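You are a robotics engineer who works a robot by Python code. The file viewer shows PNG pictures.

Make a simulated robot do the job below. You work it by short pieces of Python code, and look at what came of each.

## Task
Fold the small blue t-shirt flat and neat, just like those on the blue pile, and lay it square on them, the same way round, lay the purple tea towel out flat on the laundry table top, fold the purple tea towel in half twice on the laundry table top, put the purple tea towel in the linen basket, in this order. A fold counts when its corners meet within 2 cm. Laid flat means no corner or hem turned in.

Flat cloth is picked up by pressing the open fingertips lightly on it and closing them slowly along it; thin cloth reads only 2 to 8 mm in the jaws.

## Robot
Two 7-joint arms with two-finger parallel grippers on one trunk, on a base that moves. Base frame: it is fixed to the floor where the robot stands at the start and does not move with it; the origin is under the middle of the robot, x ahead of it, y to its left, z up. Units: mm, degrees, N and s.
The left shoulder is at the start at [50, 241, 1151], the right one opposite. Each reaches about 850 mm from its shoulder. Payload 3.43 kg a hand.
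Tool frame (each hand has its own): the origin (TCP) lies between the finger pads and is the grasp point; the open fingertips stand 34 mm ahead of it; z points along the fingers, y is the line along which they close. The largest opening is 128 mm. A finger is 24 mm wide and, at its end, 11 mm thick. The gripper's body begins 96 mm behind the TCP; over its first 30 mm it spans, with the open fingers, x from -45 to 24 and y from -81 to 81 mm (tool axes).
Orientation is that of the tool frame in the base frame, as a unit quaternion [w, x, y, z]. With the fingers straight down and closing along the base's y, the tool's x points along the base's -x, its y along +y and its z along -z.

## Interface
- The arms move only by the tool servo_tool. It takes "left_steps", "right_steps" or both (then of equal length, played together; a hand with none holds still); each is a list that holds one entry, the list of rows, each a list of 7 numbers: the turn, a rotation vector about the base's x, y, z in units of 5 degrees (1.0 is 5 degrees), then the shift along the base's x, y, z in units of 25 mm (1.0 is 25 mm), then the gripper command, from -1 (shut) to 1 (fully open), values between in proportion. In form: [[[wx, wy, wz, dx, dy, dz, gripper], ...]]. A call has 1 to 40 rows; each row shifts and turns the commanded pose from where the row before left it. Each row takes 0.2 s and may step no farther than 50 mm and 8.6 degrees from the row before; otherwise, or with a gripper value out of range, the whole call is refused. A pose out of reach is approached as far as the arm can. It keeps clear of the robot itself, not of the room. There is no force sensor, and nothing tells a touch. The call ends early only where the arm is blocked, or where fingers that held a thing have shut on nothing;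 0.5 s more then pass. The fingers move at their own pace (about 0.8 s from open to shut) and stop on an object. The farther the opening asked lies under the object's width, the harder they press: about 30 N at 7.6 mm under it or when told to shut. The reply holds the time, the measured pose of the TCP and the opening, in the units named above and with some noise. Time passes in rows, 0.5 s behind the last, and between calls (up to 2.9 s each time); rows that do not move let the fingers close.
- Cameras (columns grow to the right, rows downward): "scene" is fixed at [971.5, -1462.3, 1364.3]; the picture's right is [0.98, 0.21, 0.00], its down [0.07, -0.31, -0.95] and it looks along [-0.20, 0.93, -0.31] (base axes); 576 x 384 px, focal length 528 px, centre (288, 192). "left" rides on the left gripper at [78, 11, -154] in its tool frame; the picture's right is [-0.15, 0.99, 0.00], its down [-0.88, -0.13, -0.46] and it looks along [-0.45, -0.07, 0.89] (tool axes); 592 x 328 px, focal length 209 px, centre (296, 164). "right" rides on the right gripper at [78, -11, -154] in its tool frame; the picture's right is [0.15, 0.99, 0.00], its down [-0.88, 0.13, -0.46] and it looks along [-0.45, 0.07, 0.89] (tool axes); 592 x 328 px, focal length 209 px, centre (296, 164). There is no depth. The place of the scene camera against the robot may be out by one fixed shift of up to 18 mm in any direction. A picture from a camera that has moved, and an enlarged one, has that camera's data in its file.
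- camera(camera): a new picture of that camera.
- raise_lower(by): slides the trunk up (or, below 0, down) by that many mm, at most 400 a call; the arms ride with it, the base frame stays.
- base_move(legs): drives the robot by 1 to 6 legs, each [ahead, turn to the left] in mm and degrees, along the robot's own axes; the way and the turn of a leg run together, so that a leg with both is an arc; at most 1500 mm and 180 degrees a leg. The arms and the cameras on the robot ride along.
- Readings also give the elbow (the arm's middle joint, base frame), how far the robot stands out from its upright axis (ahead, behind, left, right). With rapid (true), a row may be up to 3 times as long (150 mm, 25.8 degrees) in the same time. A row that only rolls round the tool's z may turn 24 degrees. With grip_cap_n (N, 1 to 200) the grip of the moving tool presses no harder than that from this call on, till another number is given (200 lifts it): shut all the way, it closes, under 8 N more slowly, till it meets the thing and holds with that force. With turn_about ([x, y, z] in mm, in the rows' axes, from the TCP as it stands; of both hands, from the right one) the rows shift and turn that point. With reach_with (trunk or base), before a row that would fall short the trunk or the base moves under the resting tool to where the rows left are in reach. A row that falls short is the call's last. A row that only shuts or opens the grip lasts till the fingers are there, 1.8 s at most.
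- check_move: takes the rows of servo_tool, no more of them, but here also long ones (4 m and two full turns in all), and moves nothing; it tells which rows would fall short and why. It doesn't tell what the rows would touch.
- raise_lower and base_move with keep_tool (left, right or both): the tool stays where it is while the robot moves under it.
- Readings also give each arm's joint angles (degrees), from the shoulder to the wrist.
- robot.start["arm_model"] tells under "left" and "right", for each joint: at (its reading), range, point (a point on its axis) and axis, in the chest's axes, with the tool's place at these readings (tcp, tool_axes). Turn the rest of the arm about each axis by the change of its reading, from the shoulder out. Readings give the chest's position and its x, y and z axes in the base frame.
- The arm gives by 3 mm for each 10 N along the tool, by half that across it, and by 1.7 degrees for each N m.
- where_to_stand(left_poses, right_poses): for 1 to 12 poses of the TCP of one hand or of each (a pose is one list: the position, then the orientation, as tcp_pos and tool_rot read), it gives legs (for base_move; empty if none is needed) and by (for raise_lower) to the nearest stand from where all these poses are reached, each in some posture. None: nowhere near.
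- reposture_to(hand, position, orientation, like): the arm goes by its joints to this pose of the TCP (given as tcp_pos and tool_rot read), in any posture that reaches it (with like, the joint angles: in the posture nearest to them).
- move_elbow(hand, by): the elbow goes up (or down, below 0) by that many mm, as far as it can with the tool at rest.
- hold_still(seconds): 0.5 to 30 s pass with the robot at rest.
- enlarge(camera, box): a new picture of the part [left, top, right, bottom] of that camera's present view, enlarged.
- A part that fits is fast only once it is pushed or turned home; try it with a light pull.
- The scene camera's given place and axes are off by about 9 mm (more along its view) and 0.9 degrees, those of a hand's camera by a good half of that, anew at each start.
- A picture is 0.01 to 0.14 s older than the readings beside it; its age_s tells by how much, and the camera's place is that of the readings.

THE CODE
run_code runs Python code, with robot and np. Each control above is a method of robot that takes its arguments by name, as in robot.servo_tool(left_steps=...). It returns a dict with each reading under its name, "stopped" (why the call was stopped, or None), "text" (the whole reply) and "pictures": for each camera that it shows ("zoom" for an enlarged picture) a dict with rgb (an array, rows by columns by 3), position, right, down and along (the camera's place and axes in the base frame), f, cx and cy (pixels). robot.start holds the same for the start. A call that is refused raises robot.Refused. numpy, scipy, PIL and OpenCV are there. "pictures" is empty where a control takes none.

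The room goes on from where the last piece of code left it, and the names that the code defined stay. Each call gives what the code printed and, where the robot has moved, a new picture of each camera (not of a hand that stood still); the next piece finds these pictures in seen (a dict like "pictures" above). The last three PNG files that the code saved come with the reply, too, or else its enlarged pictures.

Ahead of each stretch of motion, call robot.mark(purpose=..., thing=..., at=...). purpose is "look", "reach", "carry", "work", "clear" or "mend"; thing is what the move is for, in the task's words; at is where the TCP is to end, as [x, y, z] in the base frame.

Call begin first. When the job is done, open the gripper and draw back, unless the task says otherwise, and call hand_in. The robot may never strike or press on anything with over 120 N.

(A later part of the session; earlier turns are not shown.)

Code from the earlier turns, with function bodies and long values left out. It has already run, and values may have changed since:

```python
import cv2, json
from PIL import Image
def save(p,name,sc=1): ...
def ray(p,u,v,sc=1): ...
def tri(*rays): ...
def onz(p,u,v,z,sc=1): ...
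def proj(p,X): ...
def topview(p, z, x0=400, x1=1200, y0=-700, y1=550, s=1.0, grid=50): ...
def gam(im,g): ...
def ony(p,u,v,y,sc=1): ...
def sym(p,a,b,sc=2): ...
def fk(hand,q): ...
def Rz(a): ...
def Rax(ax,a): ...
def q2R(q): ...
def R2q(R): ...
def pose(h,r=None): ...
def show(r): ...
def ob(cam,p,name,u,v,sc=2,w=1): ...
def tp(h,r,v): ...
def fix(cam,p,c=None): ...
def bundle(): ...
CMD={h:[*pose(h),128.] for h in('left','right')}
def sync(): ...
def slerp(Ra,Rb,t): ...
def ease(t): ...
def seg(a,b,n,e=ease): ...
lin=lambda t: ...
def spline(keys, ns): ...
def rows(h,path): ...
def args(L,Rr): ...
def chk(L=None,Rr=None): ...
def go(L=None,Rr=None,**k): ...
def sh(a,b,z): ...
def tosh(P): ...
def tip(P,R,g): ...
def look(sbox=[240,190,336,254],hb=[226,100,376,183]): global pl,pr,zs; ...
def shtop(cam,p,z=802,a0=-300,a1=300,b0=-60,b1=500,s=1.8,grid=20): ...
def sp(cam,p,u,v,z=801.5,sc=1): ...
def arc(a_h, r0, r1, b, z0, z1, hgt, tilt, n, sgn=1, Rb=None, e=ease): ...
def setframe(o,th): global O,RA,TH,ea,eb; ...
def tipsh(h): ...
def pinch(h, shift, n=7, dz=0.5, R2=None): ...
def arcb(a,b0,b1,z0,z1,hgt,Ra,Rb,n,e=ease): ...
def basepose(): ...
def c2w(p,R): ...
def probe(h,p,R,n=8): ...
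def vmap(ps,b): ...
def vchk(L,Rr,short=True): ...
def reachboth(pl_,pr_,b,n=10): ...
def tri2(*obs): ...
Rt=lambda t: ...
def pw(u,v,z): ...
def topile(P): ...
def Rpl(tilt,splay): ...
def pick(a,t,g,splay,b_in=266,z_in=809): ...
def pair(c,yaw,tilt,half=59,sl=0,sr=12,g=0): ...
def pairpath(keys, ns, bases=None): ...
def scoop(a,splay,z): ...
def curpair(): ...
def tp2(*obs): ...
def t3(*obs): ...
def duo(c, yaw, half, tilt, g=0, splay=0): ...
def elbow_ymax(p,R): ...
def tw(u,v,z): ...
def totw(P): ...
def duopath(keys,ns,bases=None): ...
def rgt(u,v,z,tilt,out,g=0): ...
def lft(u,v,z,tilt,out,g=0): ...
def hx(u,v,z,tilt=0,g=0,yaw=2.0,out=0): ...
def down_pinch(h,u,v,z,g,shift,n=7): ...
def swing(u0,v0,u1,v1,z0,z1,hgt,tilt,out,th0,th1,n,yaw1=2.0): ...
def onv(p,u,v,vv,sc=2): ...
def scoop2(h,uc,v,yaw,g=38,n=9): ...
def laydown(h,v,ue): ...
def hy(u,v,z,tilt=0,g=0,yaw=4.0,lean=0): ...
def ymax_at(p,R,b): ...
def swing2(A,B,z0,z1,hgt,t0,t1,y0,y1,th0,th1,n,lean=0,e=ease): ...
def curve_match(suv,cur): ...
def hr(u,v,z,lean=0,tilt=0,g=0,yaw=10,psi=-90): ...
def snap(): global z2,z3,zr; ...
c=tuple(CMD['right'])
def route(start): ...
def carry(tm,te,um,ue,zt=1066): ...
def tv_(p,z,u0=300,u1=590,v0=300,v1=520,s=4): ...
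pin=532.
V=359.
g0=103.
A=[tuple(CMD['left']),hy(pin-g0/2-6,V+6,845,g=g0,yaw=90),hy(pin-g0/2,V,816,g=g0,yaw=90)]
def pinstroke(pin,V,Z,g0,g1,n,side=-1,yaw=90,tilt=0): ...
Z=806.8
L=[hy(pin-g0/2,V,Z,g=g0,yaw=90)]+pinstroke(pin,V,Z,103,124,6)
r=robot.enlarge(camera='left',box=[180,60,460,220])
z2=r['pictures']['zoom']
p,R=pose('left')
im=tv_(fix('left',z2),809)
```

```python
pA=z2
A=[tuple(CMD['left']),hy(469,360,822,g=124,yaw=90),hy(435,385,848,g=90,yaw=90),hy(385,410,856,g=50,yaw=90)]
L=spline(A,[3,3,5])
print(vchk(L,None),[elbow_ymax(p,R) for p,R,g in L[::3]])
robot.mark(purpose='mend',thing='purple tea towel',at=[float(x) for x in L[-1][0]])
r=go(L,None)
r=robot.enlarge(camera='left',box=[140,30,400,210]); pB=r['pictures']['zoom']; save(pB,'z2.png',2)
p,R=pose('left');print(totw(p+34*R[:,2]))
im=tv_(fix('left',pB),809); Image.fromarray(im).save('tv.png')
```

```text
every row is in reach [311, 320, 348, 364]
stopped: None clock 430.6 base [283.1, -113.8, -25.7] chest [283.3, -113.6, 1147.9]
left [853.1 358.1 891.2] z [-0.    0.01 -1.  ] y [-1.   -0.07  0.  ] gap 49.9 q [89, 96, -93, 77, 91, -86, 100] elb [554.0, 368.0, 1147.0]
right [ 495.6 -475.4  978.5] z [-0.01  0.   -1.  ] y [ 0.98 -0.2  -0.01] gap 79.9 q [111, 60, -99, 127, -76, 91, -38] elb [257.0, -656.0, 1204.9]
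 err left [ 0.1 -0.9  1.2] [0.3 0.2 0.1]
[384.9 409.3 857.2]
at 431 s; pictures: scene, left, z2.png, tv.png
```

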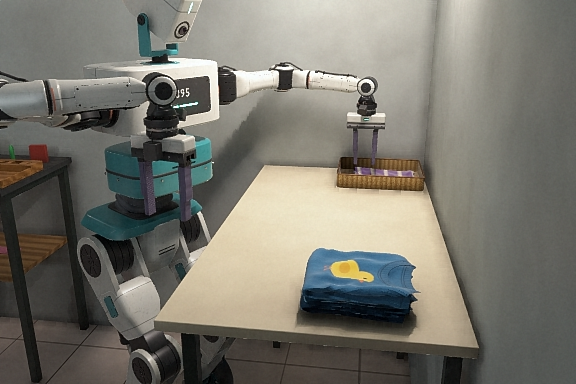

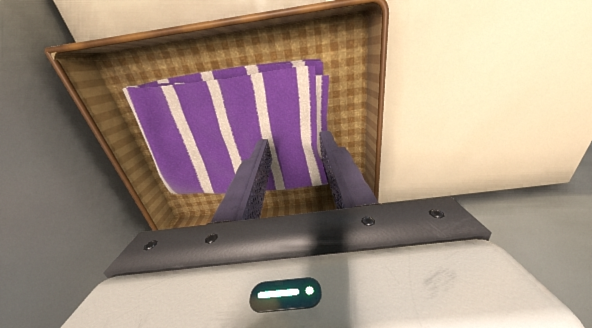

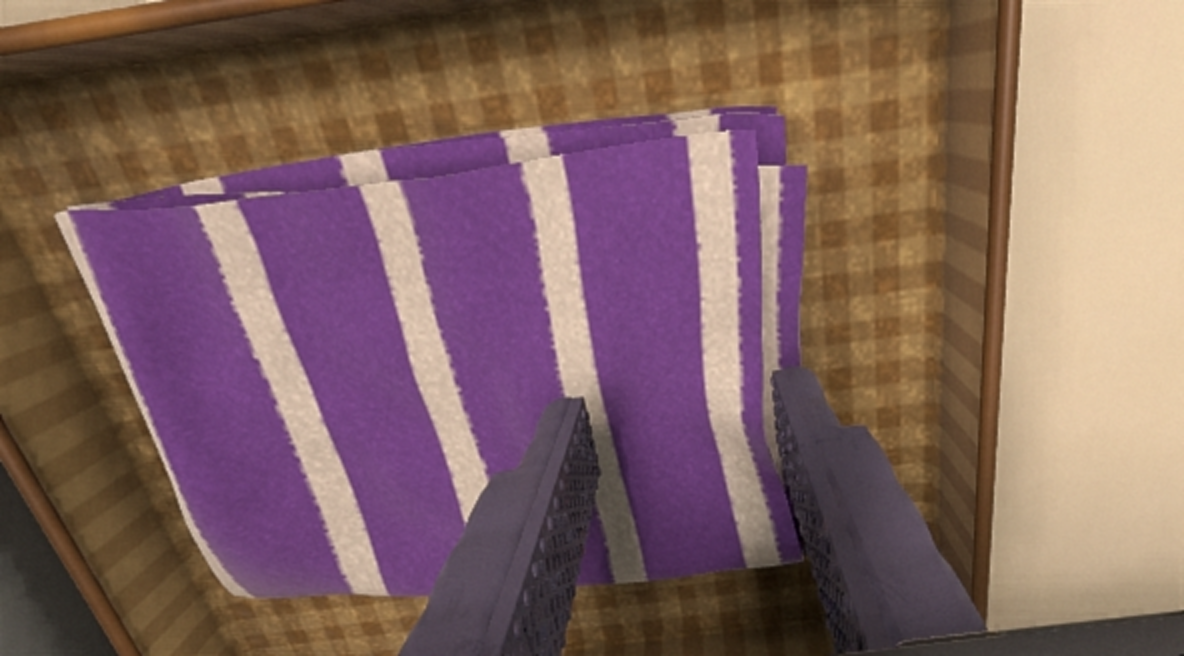

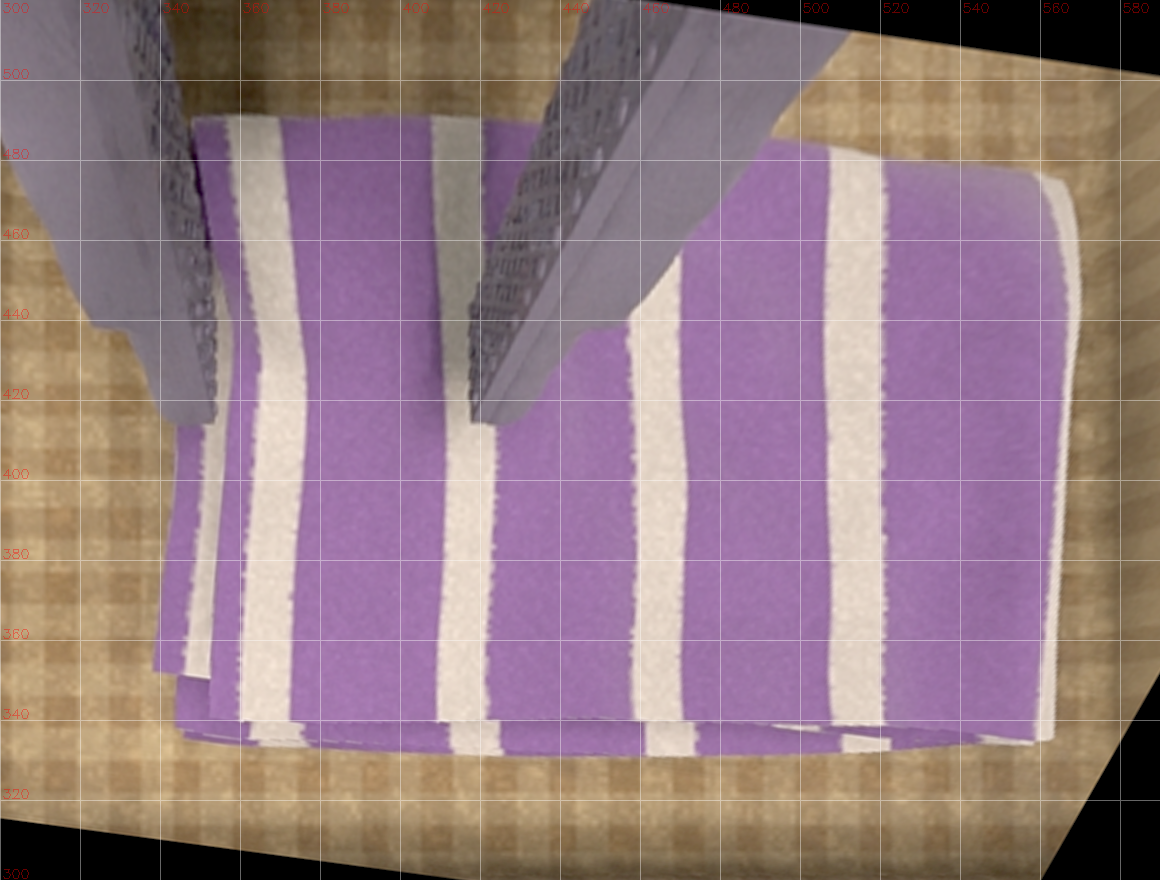

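```python
r=robot.enlarge(camera='left',box=[276,48,356,92]); pC=r['pictures']['zoom']; save(pC,'z2.png',2)
r=robot.enlarge(camera='scene',box=[335,150,431,200]); pS=r['pictures']['zoom']; save(pS,'zs.png',2)
im=tv_(fix('left',pC),809,u0=325,u1=395,v0=325,v1=375,s=16); Image.fromarray(im).save('tv.png')
print(totw(fix('left',pC)['position']))
```

```text
[ 374.6  329.4 1052.5]
at 431 s; pictures: z2.png, zs.png, tv.png
```

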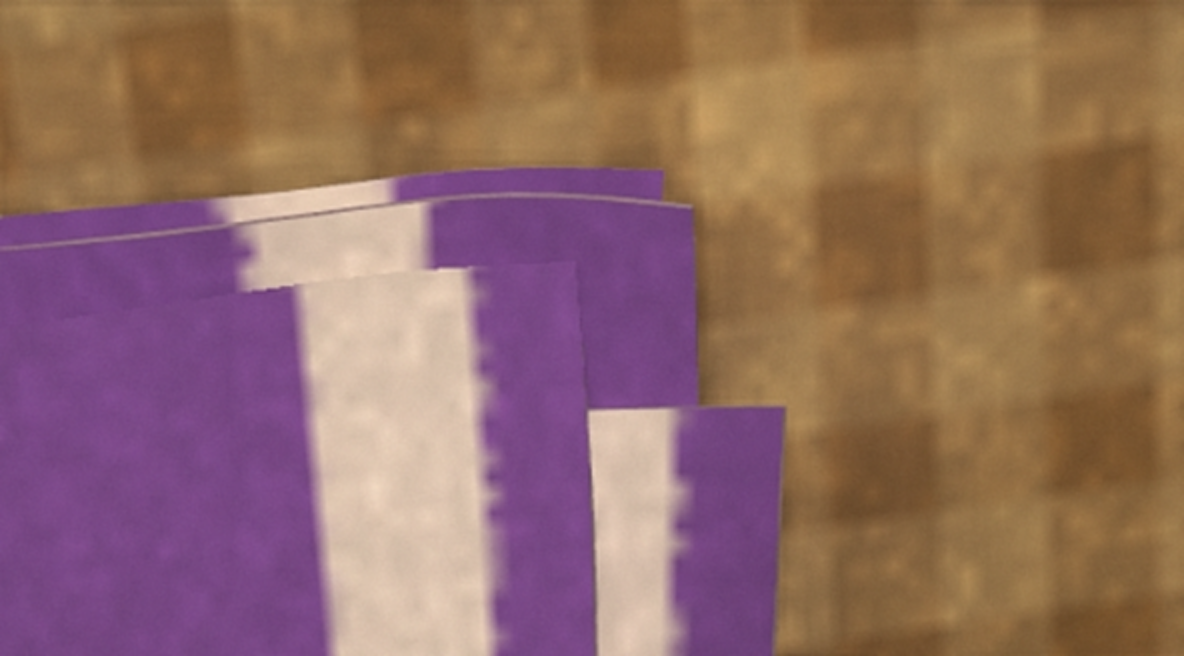

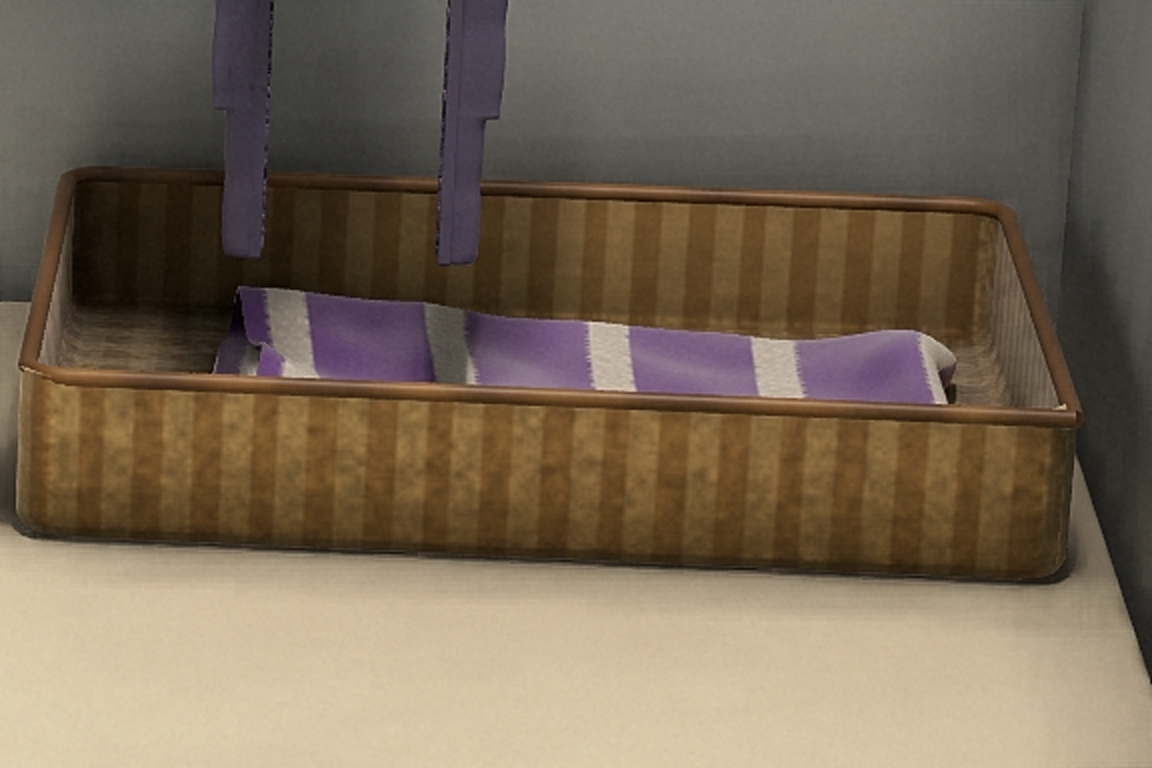

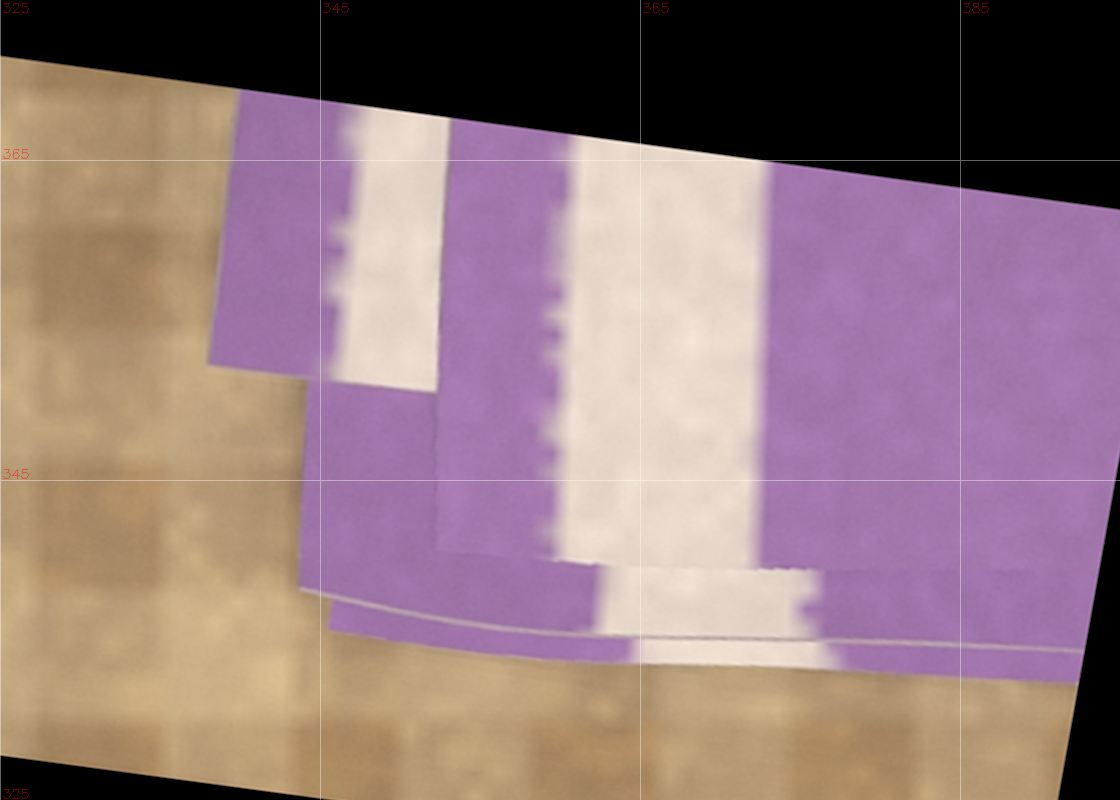

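```python
def ydir(yaw): a=np.radians(yaw);return np.array([-np.sin(a),np.cos(a)])
def pinpose(P,g,z,yaw,ge=None,tilt=0):
    m=np.array(P)+ydir(yaw)*(g if ge is None else ge)/2
    return hy(m[0],m[1],z,g=g,yaw=yaw,tilt=tilt)
Pn=np.array([347.0,342.6]);YW=13.;G0=28.
A=[tuple(CMD['left']),hy(360,378,845,g=36,yaw=42),pinpose(Pn,G0,819,YW)]
L=spline(A,[6,6])
print(vchk(L,None),[elbow_ymax(p,R) for p,R,g in L[::3]])
for p,R,g in L: print(totw(p+34*R[:,2]),round(g))
```

```text
every row is in reach [370, 373, 375, 377]
[380.2 403.9 855.1] 48
[375.6 398.1 853.8] 45
[371.3 392.6 852. ] 43
[367.2 387.4 849.9] 41
[363.4 382.5 847.5] 38
[360. 378. 845.] 36
[356.8 373.8 842.1] 35
[353.8 369.8 838.5] 33
[350.9 366.  834.3] 32
[348.3 362.4 829.6] 31
[345.9 359.2 824.4] 29
[343.9 356.2 819. ] 28
at 431 s; pictures: scene
```

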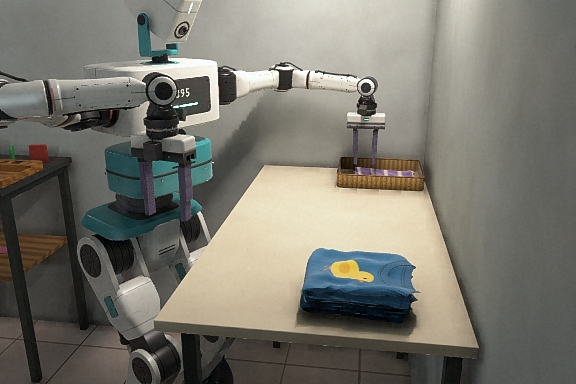

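```python
robot.mark(purpose='mend',thing='purple tea towel',at=[float(x) for x in L[-1][0]])
r=go(L,None)
p,R=pose('left');print(totw(p+34*R[:,2]))
r=robot.enlarge(camera='left',box=[250,100,350,175]); pD=r['pictures']['zoom']; save(pD,'z2.png',2)
def foot(im,P,g,yaw,u0,v1,s):
    y=ydir(yaw);x=np.array([y[1],-y[0]])
    for a,b in((0,-11),(g,g+11)):
        pts=np.array([np.array(P)+y*c+x*d for c,d in((a,-12),(a,12),(b,12),(b,-12))])
        cv2.polylines(im,[np.c_[(pts[:,0]-u0)*s,(v1-pts[:,1])*s].astype(np.int32)],True,(0,255,0),1)
    return im
im=tv_(fix('left',pD),809,u0=320,u1=400,v0=320,v1=395,s=12); Image.fromarray(foot(im,Pn,G0,YW,320,395,12)).save('tv.png')
im=tv_(fix('left',pD),totw(p+34*R[:,2])[2],u0=320,u1=400,v0=320,v1=395,s=12); Image.fromarray(foot(im,Pn,G0,YW,320,395,12)).save('tv2.png')
```

```text
stopped: None clock 433.5 base [283.1, -113.8, -25.7] chest [283.0, -113.5, 1149.3]
left [815.1 302.3 853.6] z [ 0.  0. -1.] y [-0.28  0.96  0.  ] gap 27.9 q [89, 101, -100, 94, 89, -79, 35] elb [529.0, 378.0, 1146.0]
right [ 495.5 -475.5  978.6] z [-0.01  0.   -1.  ] y [ 0.98 -0.2  -0.01] gap 79.9 q [110, 60, -99, 128, -77, 91, -38] elb [257.0, -656.0, 1204.9]
 err left [-0.3 -0.4  0.6] [ 0.3 -0.2 -0.3]
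[343.6 356.  819.6]
at 434 s; pictures: scene, left, z2.png, tv.png, tv2.png
```

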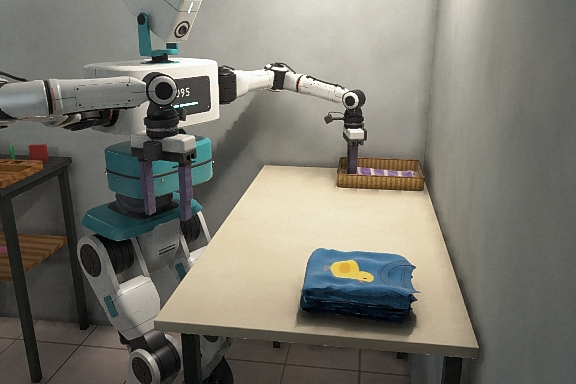

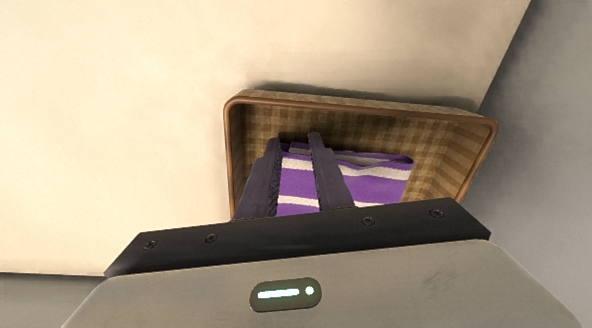

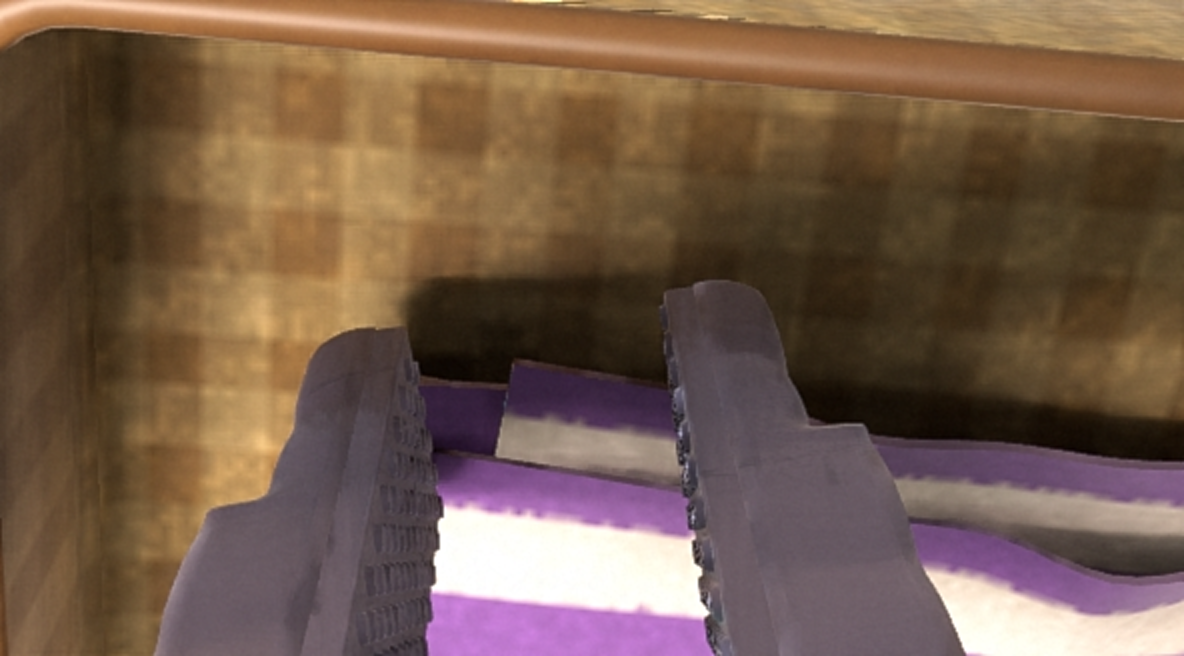

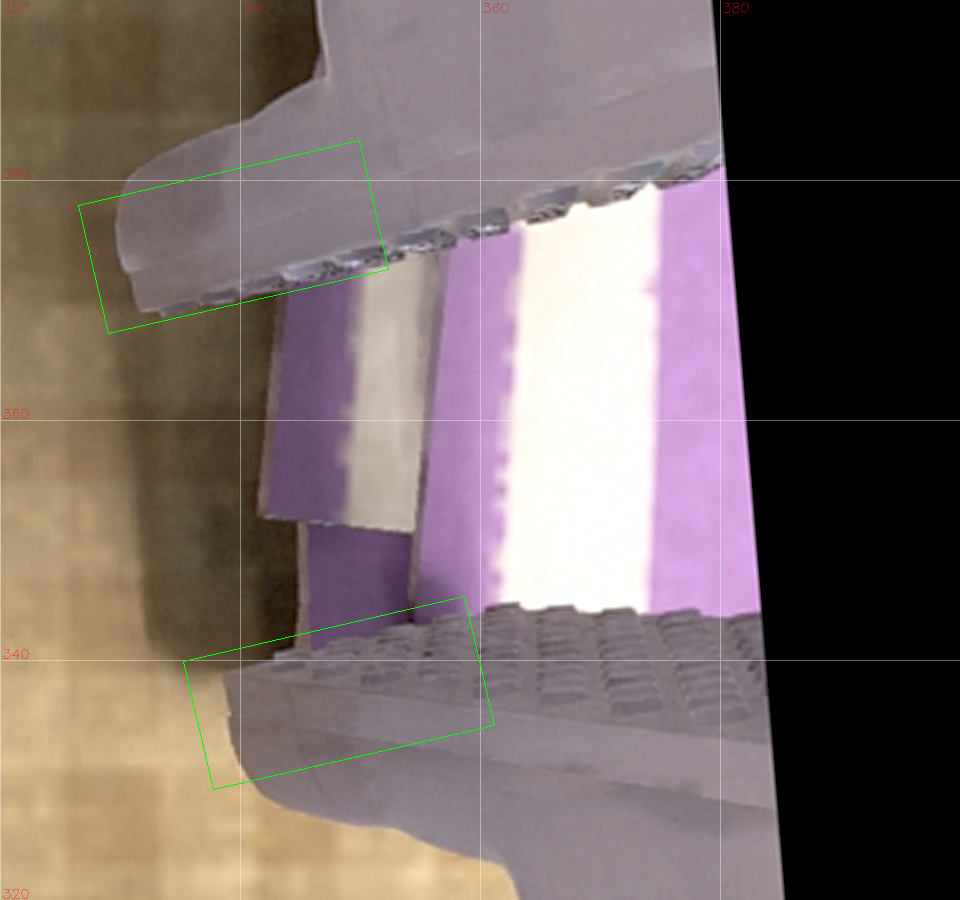

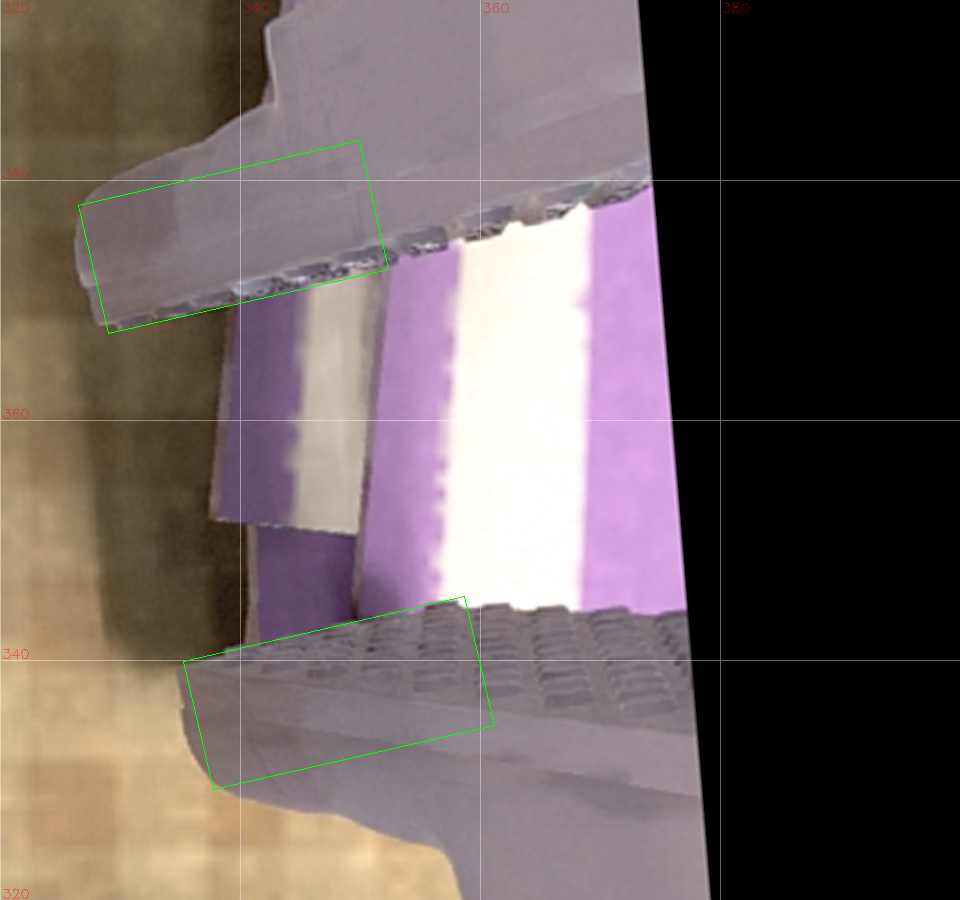

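```python
Z=805.5
L=seg(tuple(CMD['left']),pinpose(Pn,G0,Z,YW),4)
robot.mark(purpose='mend',thing='purple tea towel',at=[float(x) for x in L[-1][0]])
r=go(L,None)
p,R=pose('left');print(totw(p+34*R[:,2]))
r=robot.enlarge(camera='left',box=[250,100,350,175]); pD=r['pictures']['zoom']; save(pD,'z2.png',2)
im=tv_(fix('left',pD),809,u0=320,u1=400,v0=320,v1=395,s=12); Image.fromarray(foot(im,Pn,G0,YW,320,395,12)).save('tv.png')
```

```text
stopped: None clock 434.5 base [283.0, -113.8, -25.7] chest [282.7, -113.7, 1149.4]
left [815.6 302.  842.6] z [ 0.01  0.   -1.  ] y [-0.28  0.96  0.  ] gap 27.9 q [88, 100, -101, 94, 89, -77, 36] elb [532.0, 377.0, 1147.0]
right [ 495.3 -475.6  978.6] z [-0.01  0.   -1.  ] y [ 0.98 -0.2  -0.01] gap 79.9 q [110, 60, -99, 128, -77, 91, -38] elb [257.0, -656.0, 1204.9]
 err left [ 0.2 -0.7  3.1] [ 0.2 -0.3 -0.1]
[344.2 355.6 808.6]
at 435 s; pictures: scene, left, z2.png, tv.png
```

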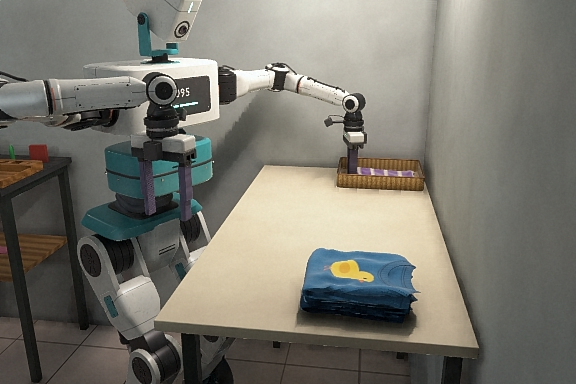

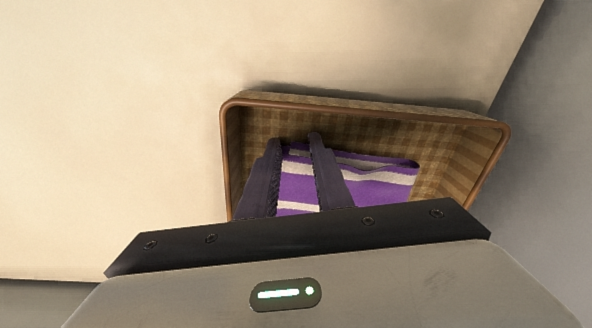

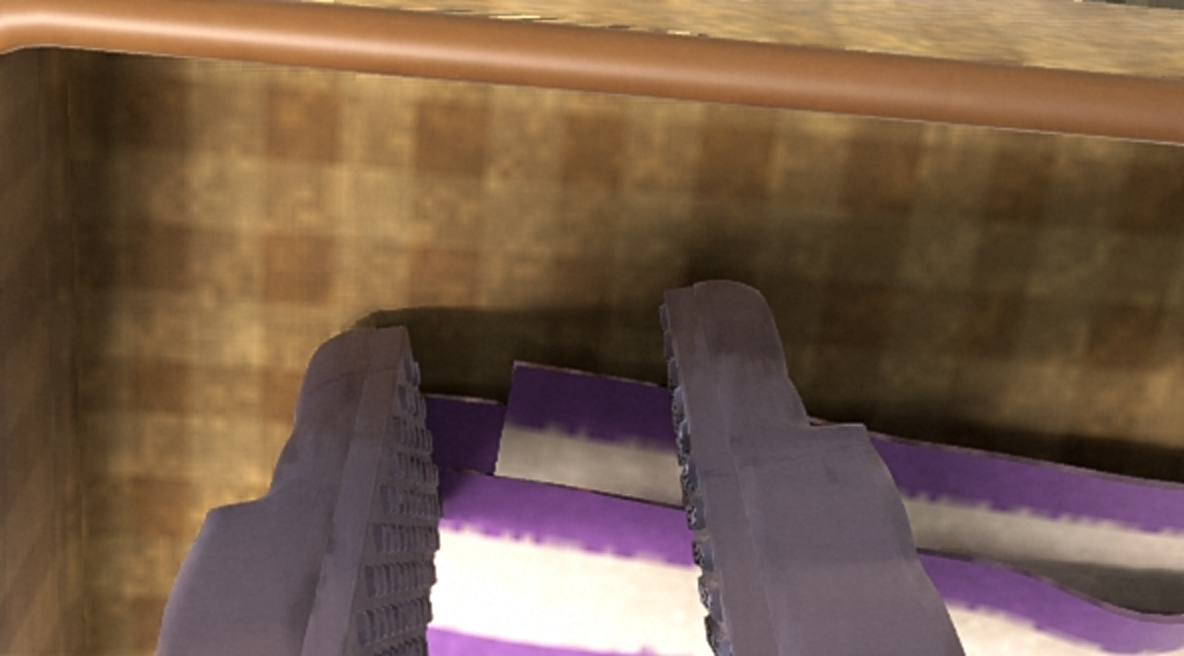

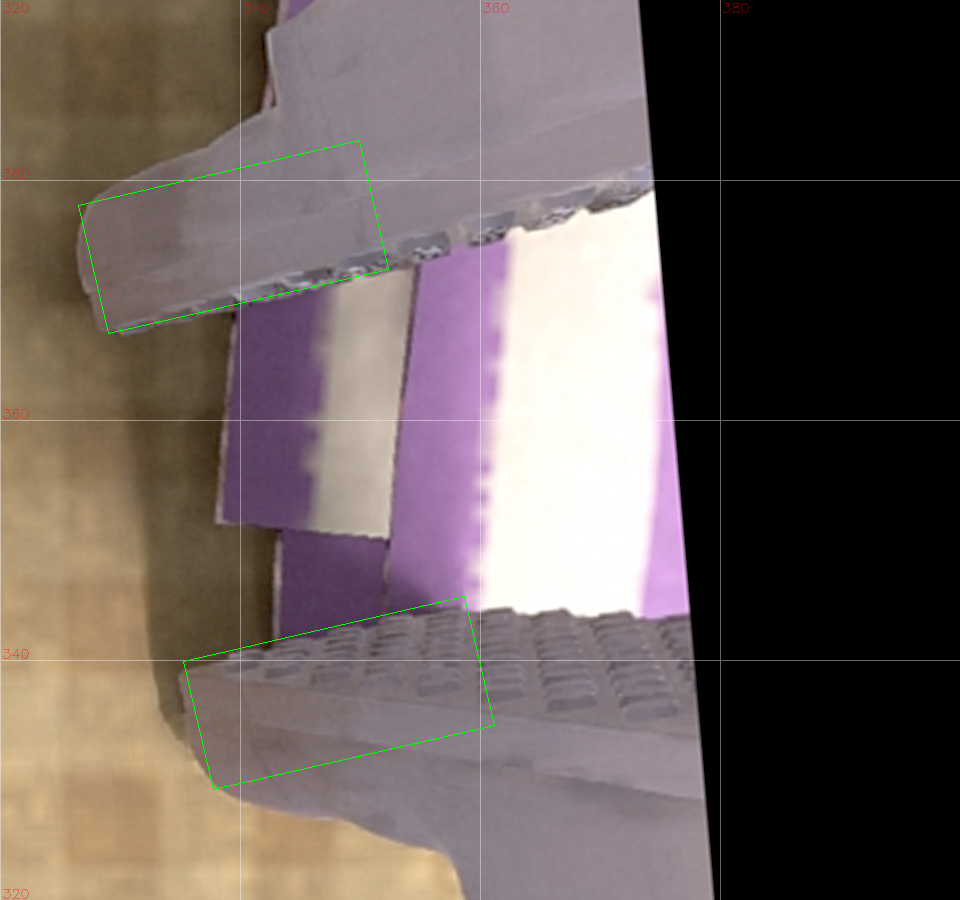

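```python
Z=806.
gs=[24.5,21,21,21];gp=G0;L=[]
for g in gs:
    ge=0.3*g+0.7*gp;gp=g
    L.append(pinpose(Pn,g,Z,YW,ge=ge))
robot.mark(purpose='mend',thing='purple tea towel',at=[float(x) for x in L[-1][0]])
r=go(L,None)
p,R=pose('left');print(totw(p+34*R[:,2]))
r=robot.enlarge(camera='left',box=[250,100,350,175]); pD=r['pictures']['zoom']; save(pD,'z2.png',2)
im=tv_(fix('left',pD),809,u0=320,u1=400,v0=320,v1=395,s=12); Image.fromarray(foot(im,Pn,21,YW,320,395,12)).save('tv.png')
r=robot.enlarge(camera='left',box=[260,110,440,220]); pE=r['pictures']['zoom']; save(pE,'z3.png',2)
```

```text
stopped: None clock 435.9 base [283.0, -113.8, -25.7] chest [282.8, -113.6, 1149.3]
left [817.  299.1 842.6] z [ 0.  0. -1.] y [-0.29  0.96  0.  ] gap 20.0 q [88, 100, -101, 94, 89, -77, 36] elb [535.0, 376.0, 1147.0]
right [ 495.3 -475.5  978.5] z [-0.01  0.   -1.  ] y [ 0.98 -0.2  -0.01] gap 79.9 q [110, 60, -99, 128, -77, 91, -38] elb [257.0, -656.0, 1204.9]
 err left [ 0.5 -0.2  2.6] [ 0.1 -0.1 -0. ]
[345.2 352.6 808.6]
at 436 s; pictures: scene, left, z2.png, tv.png, z3.png
```

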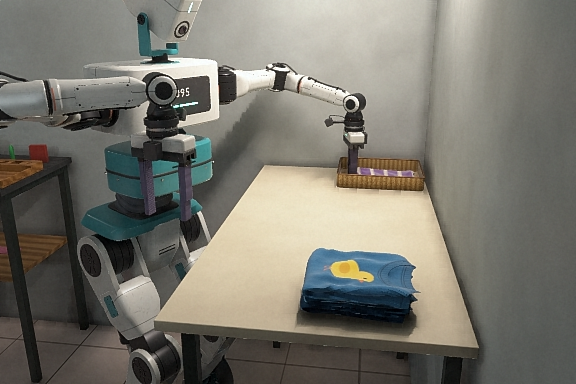

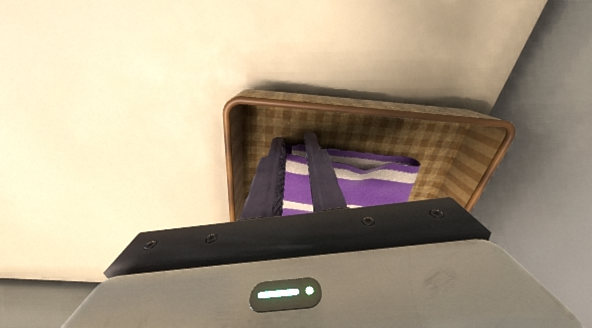

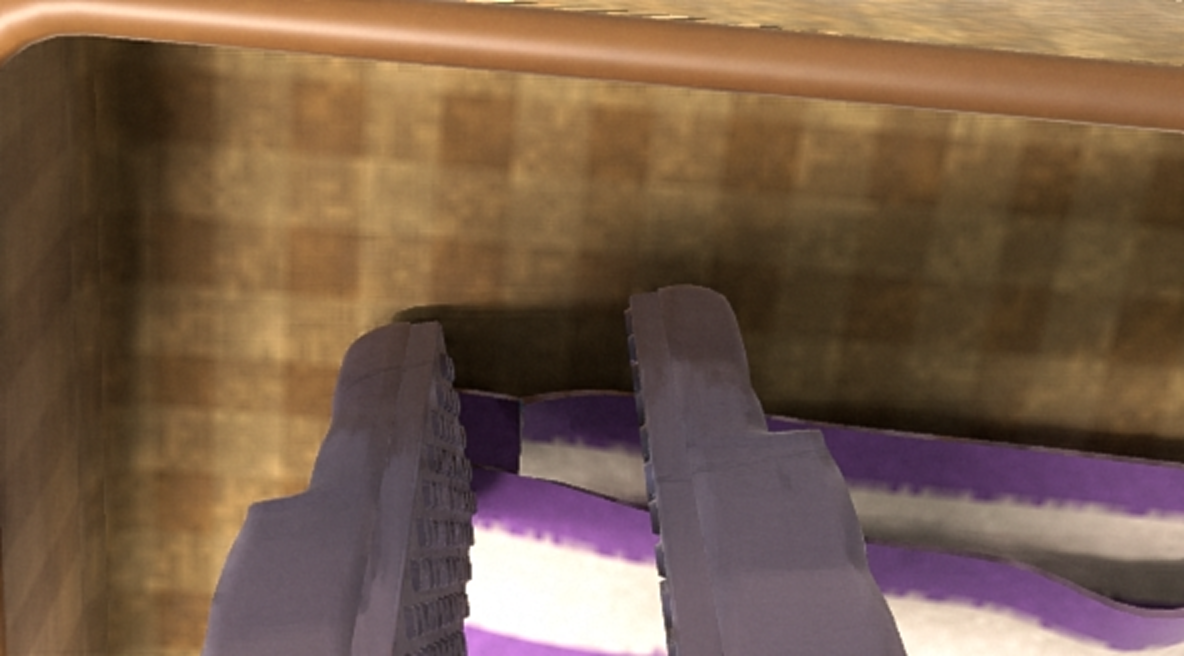

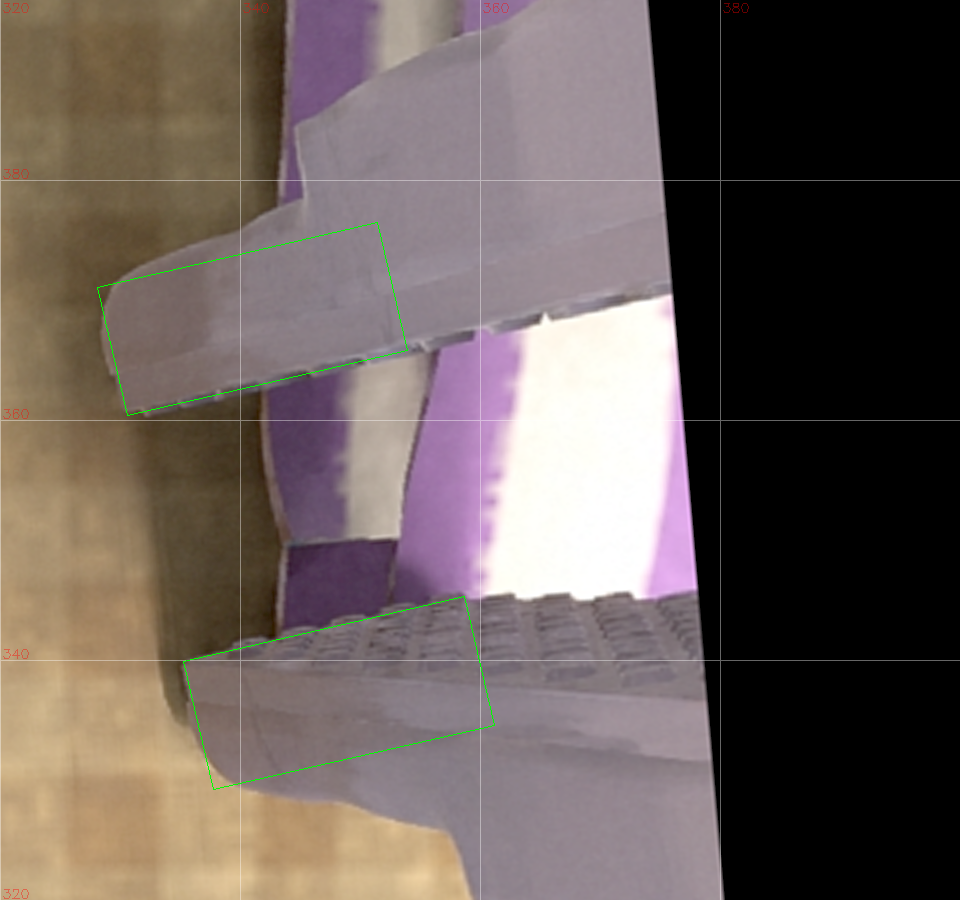

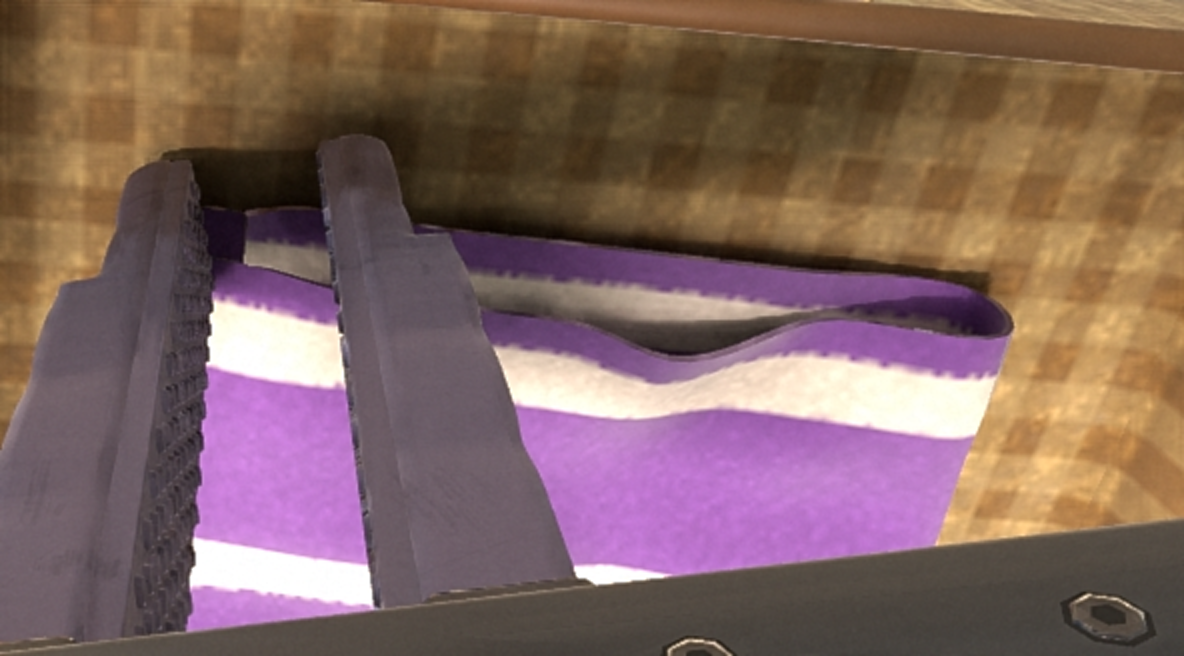

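```python
L=seg(tuple(CMD['left']),hy(346,353,826,g=21,yaw=YW),3)
robot.mark(purpose='mend',thing='purple tea towel',at=[float(x) for x in L[-1][0]])
r=go(L,None)
p,R=pose('left');print(totw(p+34*R[:,2]))
r=robot.enlarge(camera='left',box=[250,100,350,175]); pD=r['pictures']['zoom']; save(pD,'z2.png',2)
im=tv_(fix('left',pD),809,u0=320,u1=400,v0=320,v1=395,s=12); Image.fromarray(im).save('tv.png')
r=robot.enlarge(camera='left',box=[260,110,440,220]); pE=r['pictures']['zoom']; save(pE,'z3.png',2)
```

```text
stopped: None clock 436.8 base [283.1, -113.8, -25.7] chest [283.0, -113.5, 1149.3]
left [817.9 299.1 861.3] z [-0.  0. -1.] y [-0.28  0.96  0.  ] gap 20.0 q [89, 100, -98, 94, 90, -80, 36] elb [532.0, 377.0, 1147.0]
right [ 495.5 -475.5  978.6] z [-0.01  0.   -1.  ] y [ 0.98 -0.2  -0.01] gap 79.9 q [110, 60, -99, 128, -77, 91, -38] elb [257.0, -656.0, 1204.9]
 err left [ 0.1 -0.5  1.3] [ 0.1  0.  -0.1]
[346.1 352.6 827.3]
at 437 s; pictures: scene, left, z2.png, tv.png, z3.png
```

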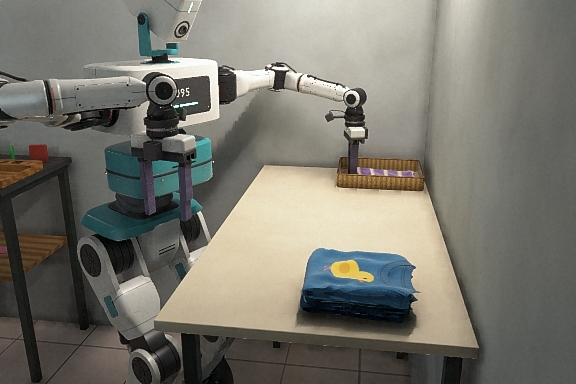

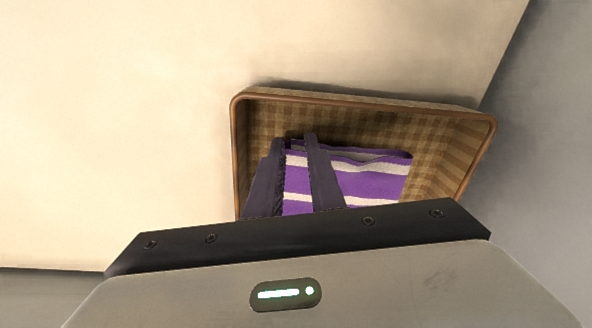

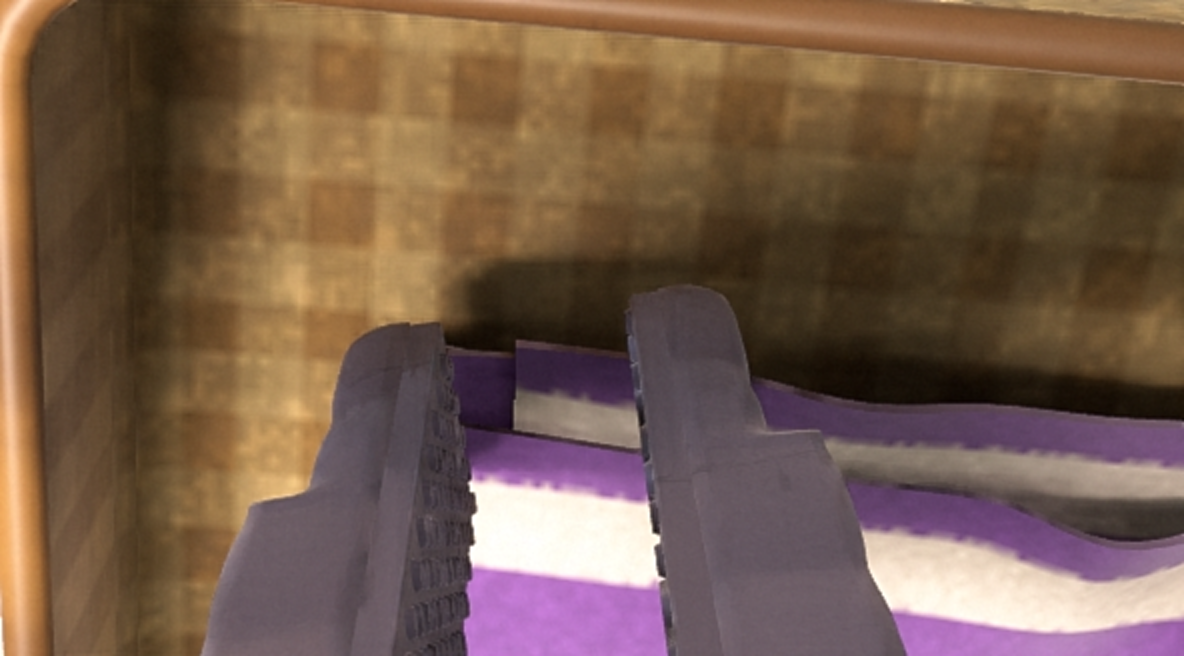

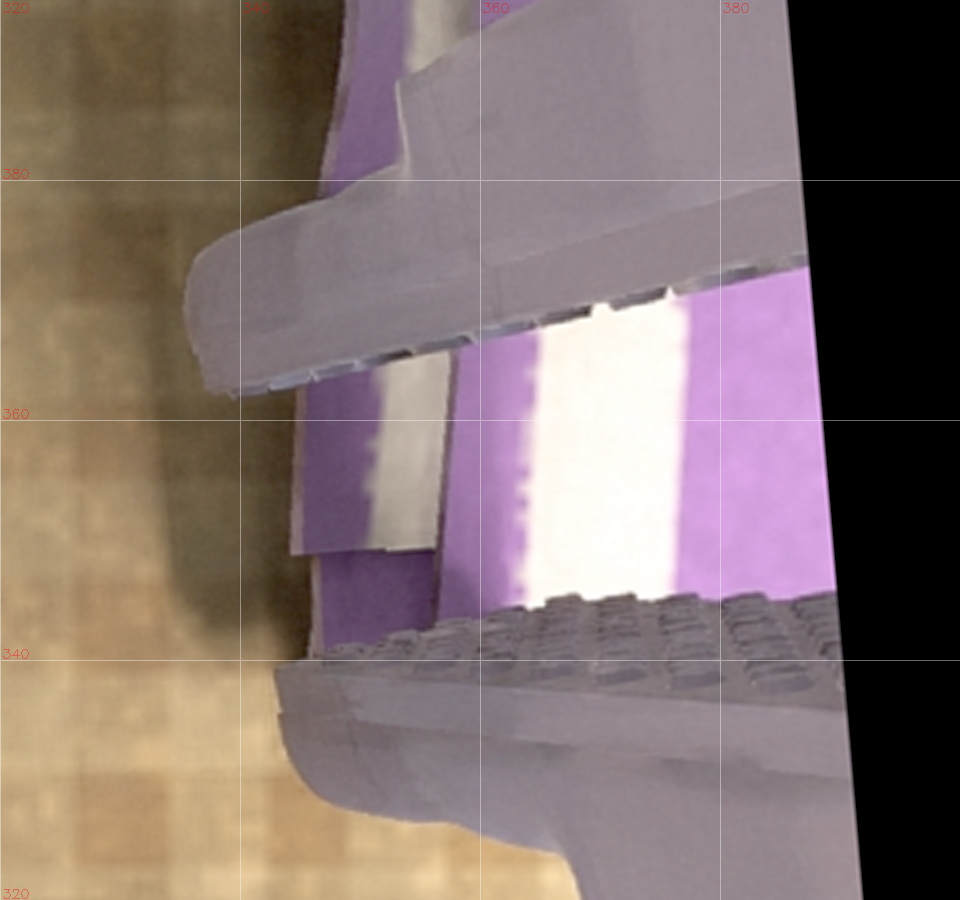

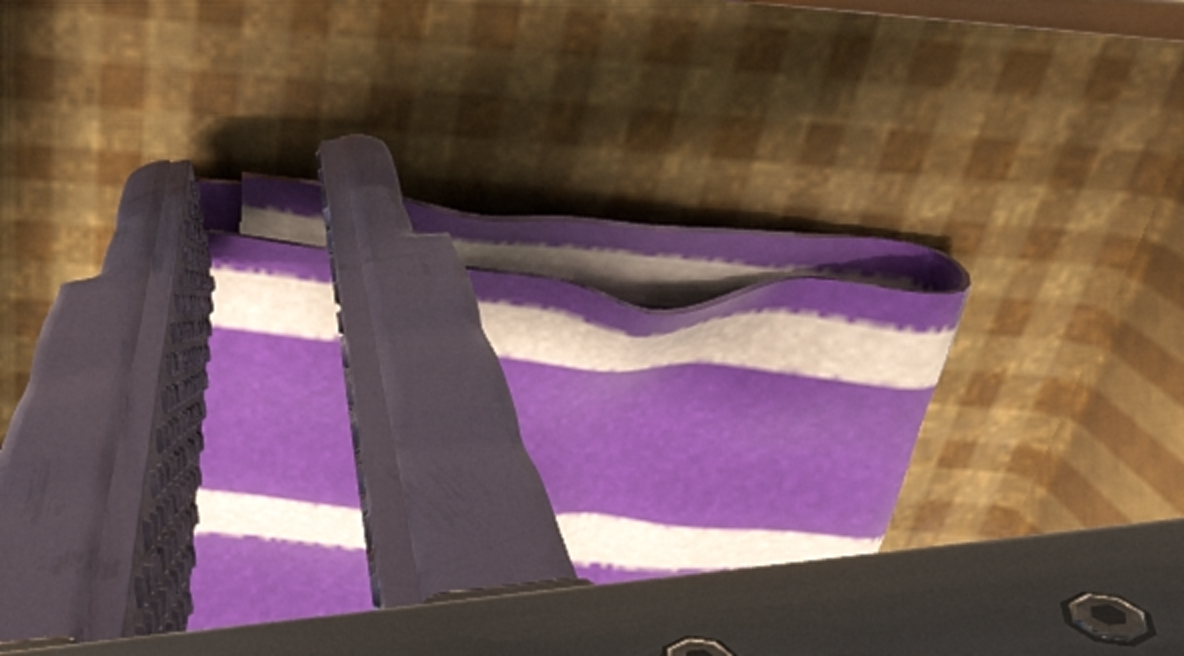

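```python
A=[tuple(CMD['left']),hy(347,356,842,g=44,yaw=YW),hy(350,356,868,g=80,yaw=YW)]
L=spline(A,[2,3])
print(vchk(L,None))
robot.mark(purpose='clear',thing='purple tea towel',at=[float(x) for x in L[-1][0]])
r=go(L,None)
p,R=pose('left');print(totw(p+34*R[:,2]))
c=proj(fix('left',seen['left'] if False else r['pictures']['left']),tw(346,343,809));print(c)
cx,cy=[int(x) for x in c]
r=robot.enlarge(camera='left',box=[cx-45,cy-25,cx+45,cy+25]); pF=r['pictures']['zoom']; save(pF,'z2.png',2)
im=tv_(fix('left',pF),809,u0=325,u1=395,v0=325,v1=375,s=16); Image.fromarray(im).save('tv.png')
print(totw(fix('left',pF)['position']))
```

```text
every row is in reach
stopped: None clock 438.3 base [283.0, -113.8, -25.7] chest [283.1, -113.5, 1150.2]
left [821.5 302.4 903. ] z [ 0.  0. -1.] y [-0.28  0.96  0.  ] gap 79.7 q [96, 101, -97, 94, 89, -89, 35] elb [530.0, 377.0, 1144.0]
right [ 495.6 -475.5  978.5] z [-0. -0. -1.] y [ 0.98 -0.2  -0.  ] gap 79.9 q [110, 60, -99, 128, -77, 91, -38] elb [257.0, -657.0, 1205.0]
 err left [-0.1 -0.4  1. ] [ 0.   0.  -0.1]
[349.9 355.6 869. ]
Traceback (most recent call last):
  File "code232", line 7, in <module>
    c=proj(fix('left',seen['left'] if False else r['pictures']['left']),tw(346,343,809));print(c)
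                                                 ~~~~~~~~~~~~~^^^^^^^^
KeyError: 'left'
at 438 s; pictures: scene, left
```

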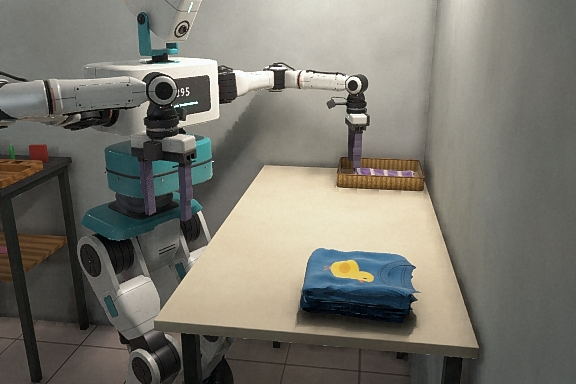

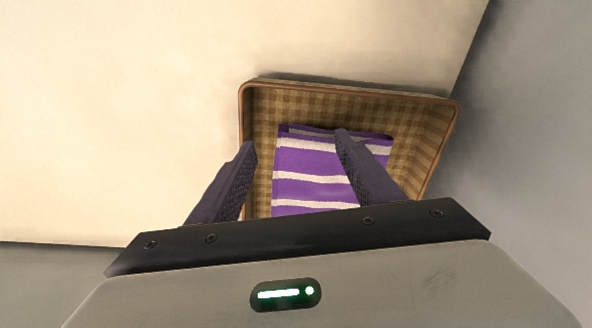

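```python
c=proj(fix('left',seen['left']),tw(348,345,809));print(c)
cx,cy=[int(x) for x in c]
r=robot.enlarge(camera='left',box=[cx-36,cy-20,cx+36,cy+20]); pF=r['pictures']['zoom']; save(pF,'z2.png',2)
im=tv_(fix('left',pF),809,u0=325,u1=395,v0=325,v1=375,s=16); Image.fromarray(im).save('tv.png')
print(totw(fix('left',pF)['position']))
```

```text
[286.37728076 126.83801536]
[ 270.3  347.8 1064.6]
at 438 s; pictures: z2.png, tv.png
```

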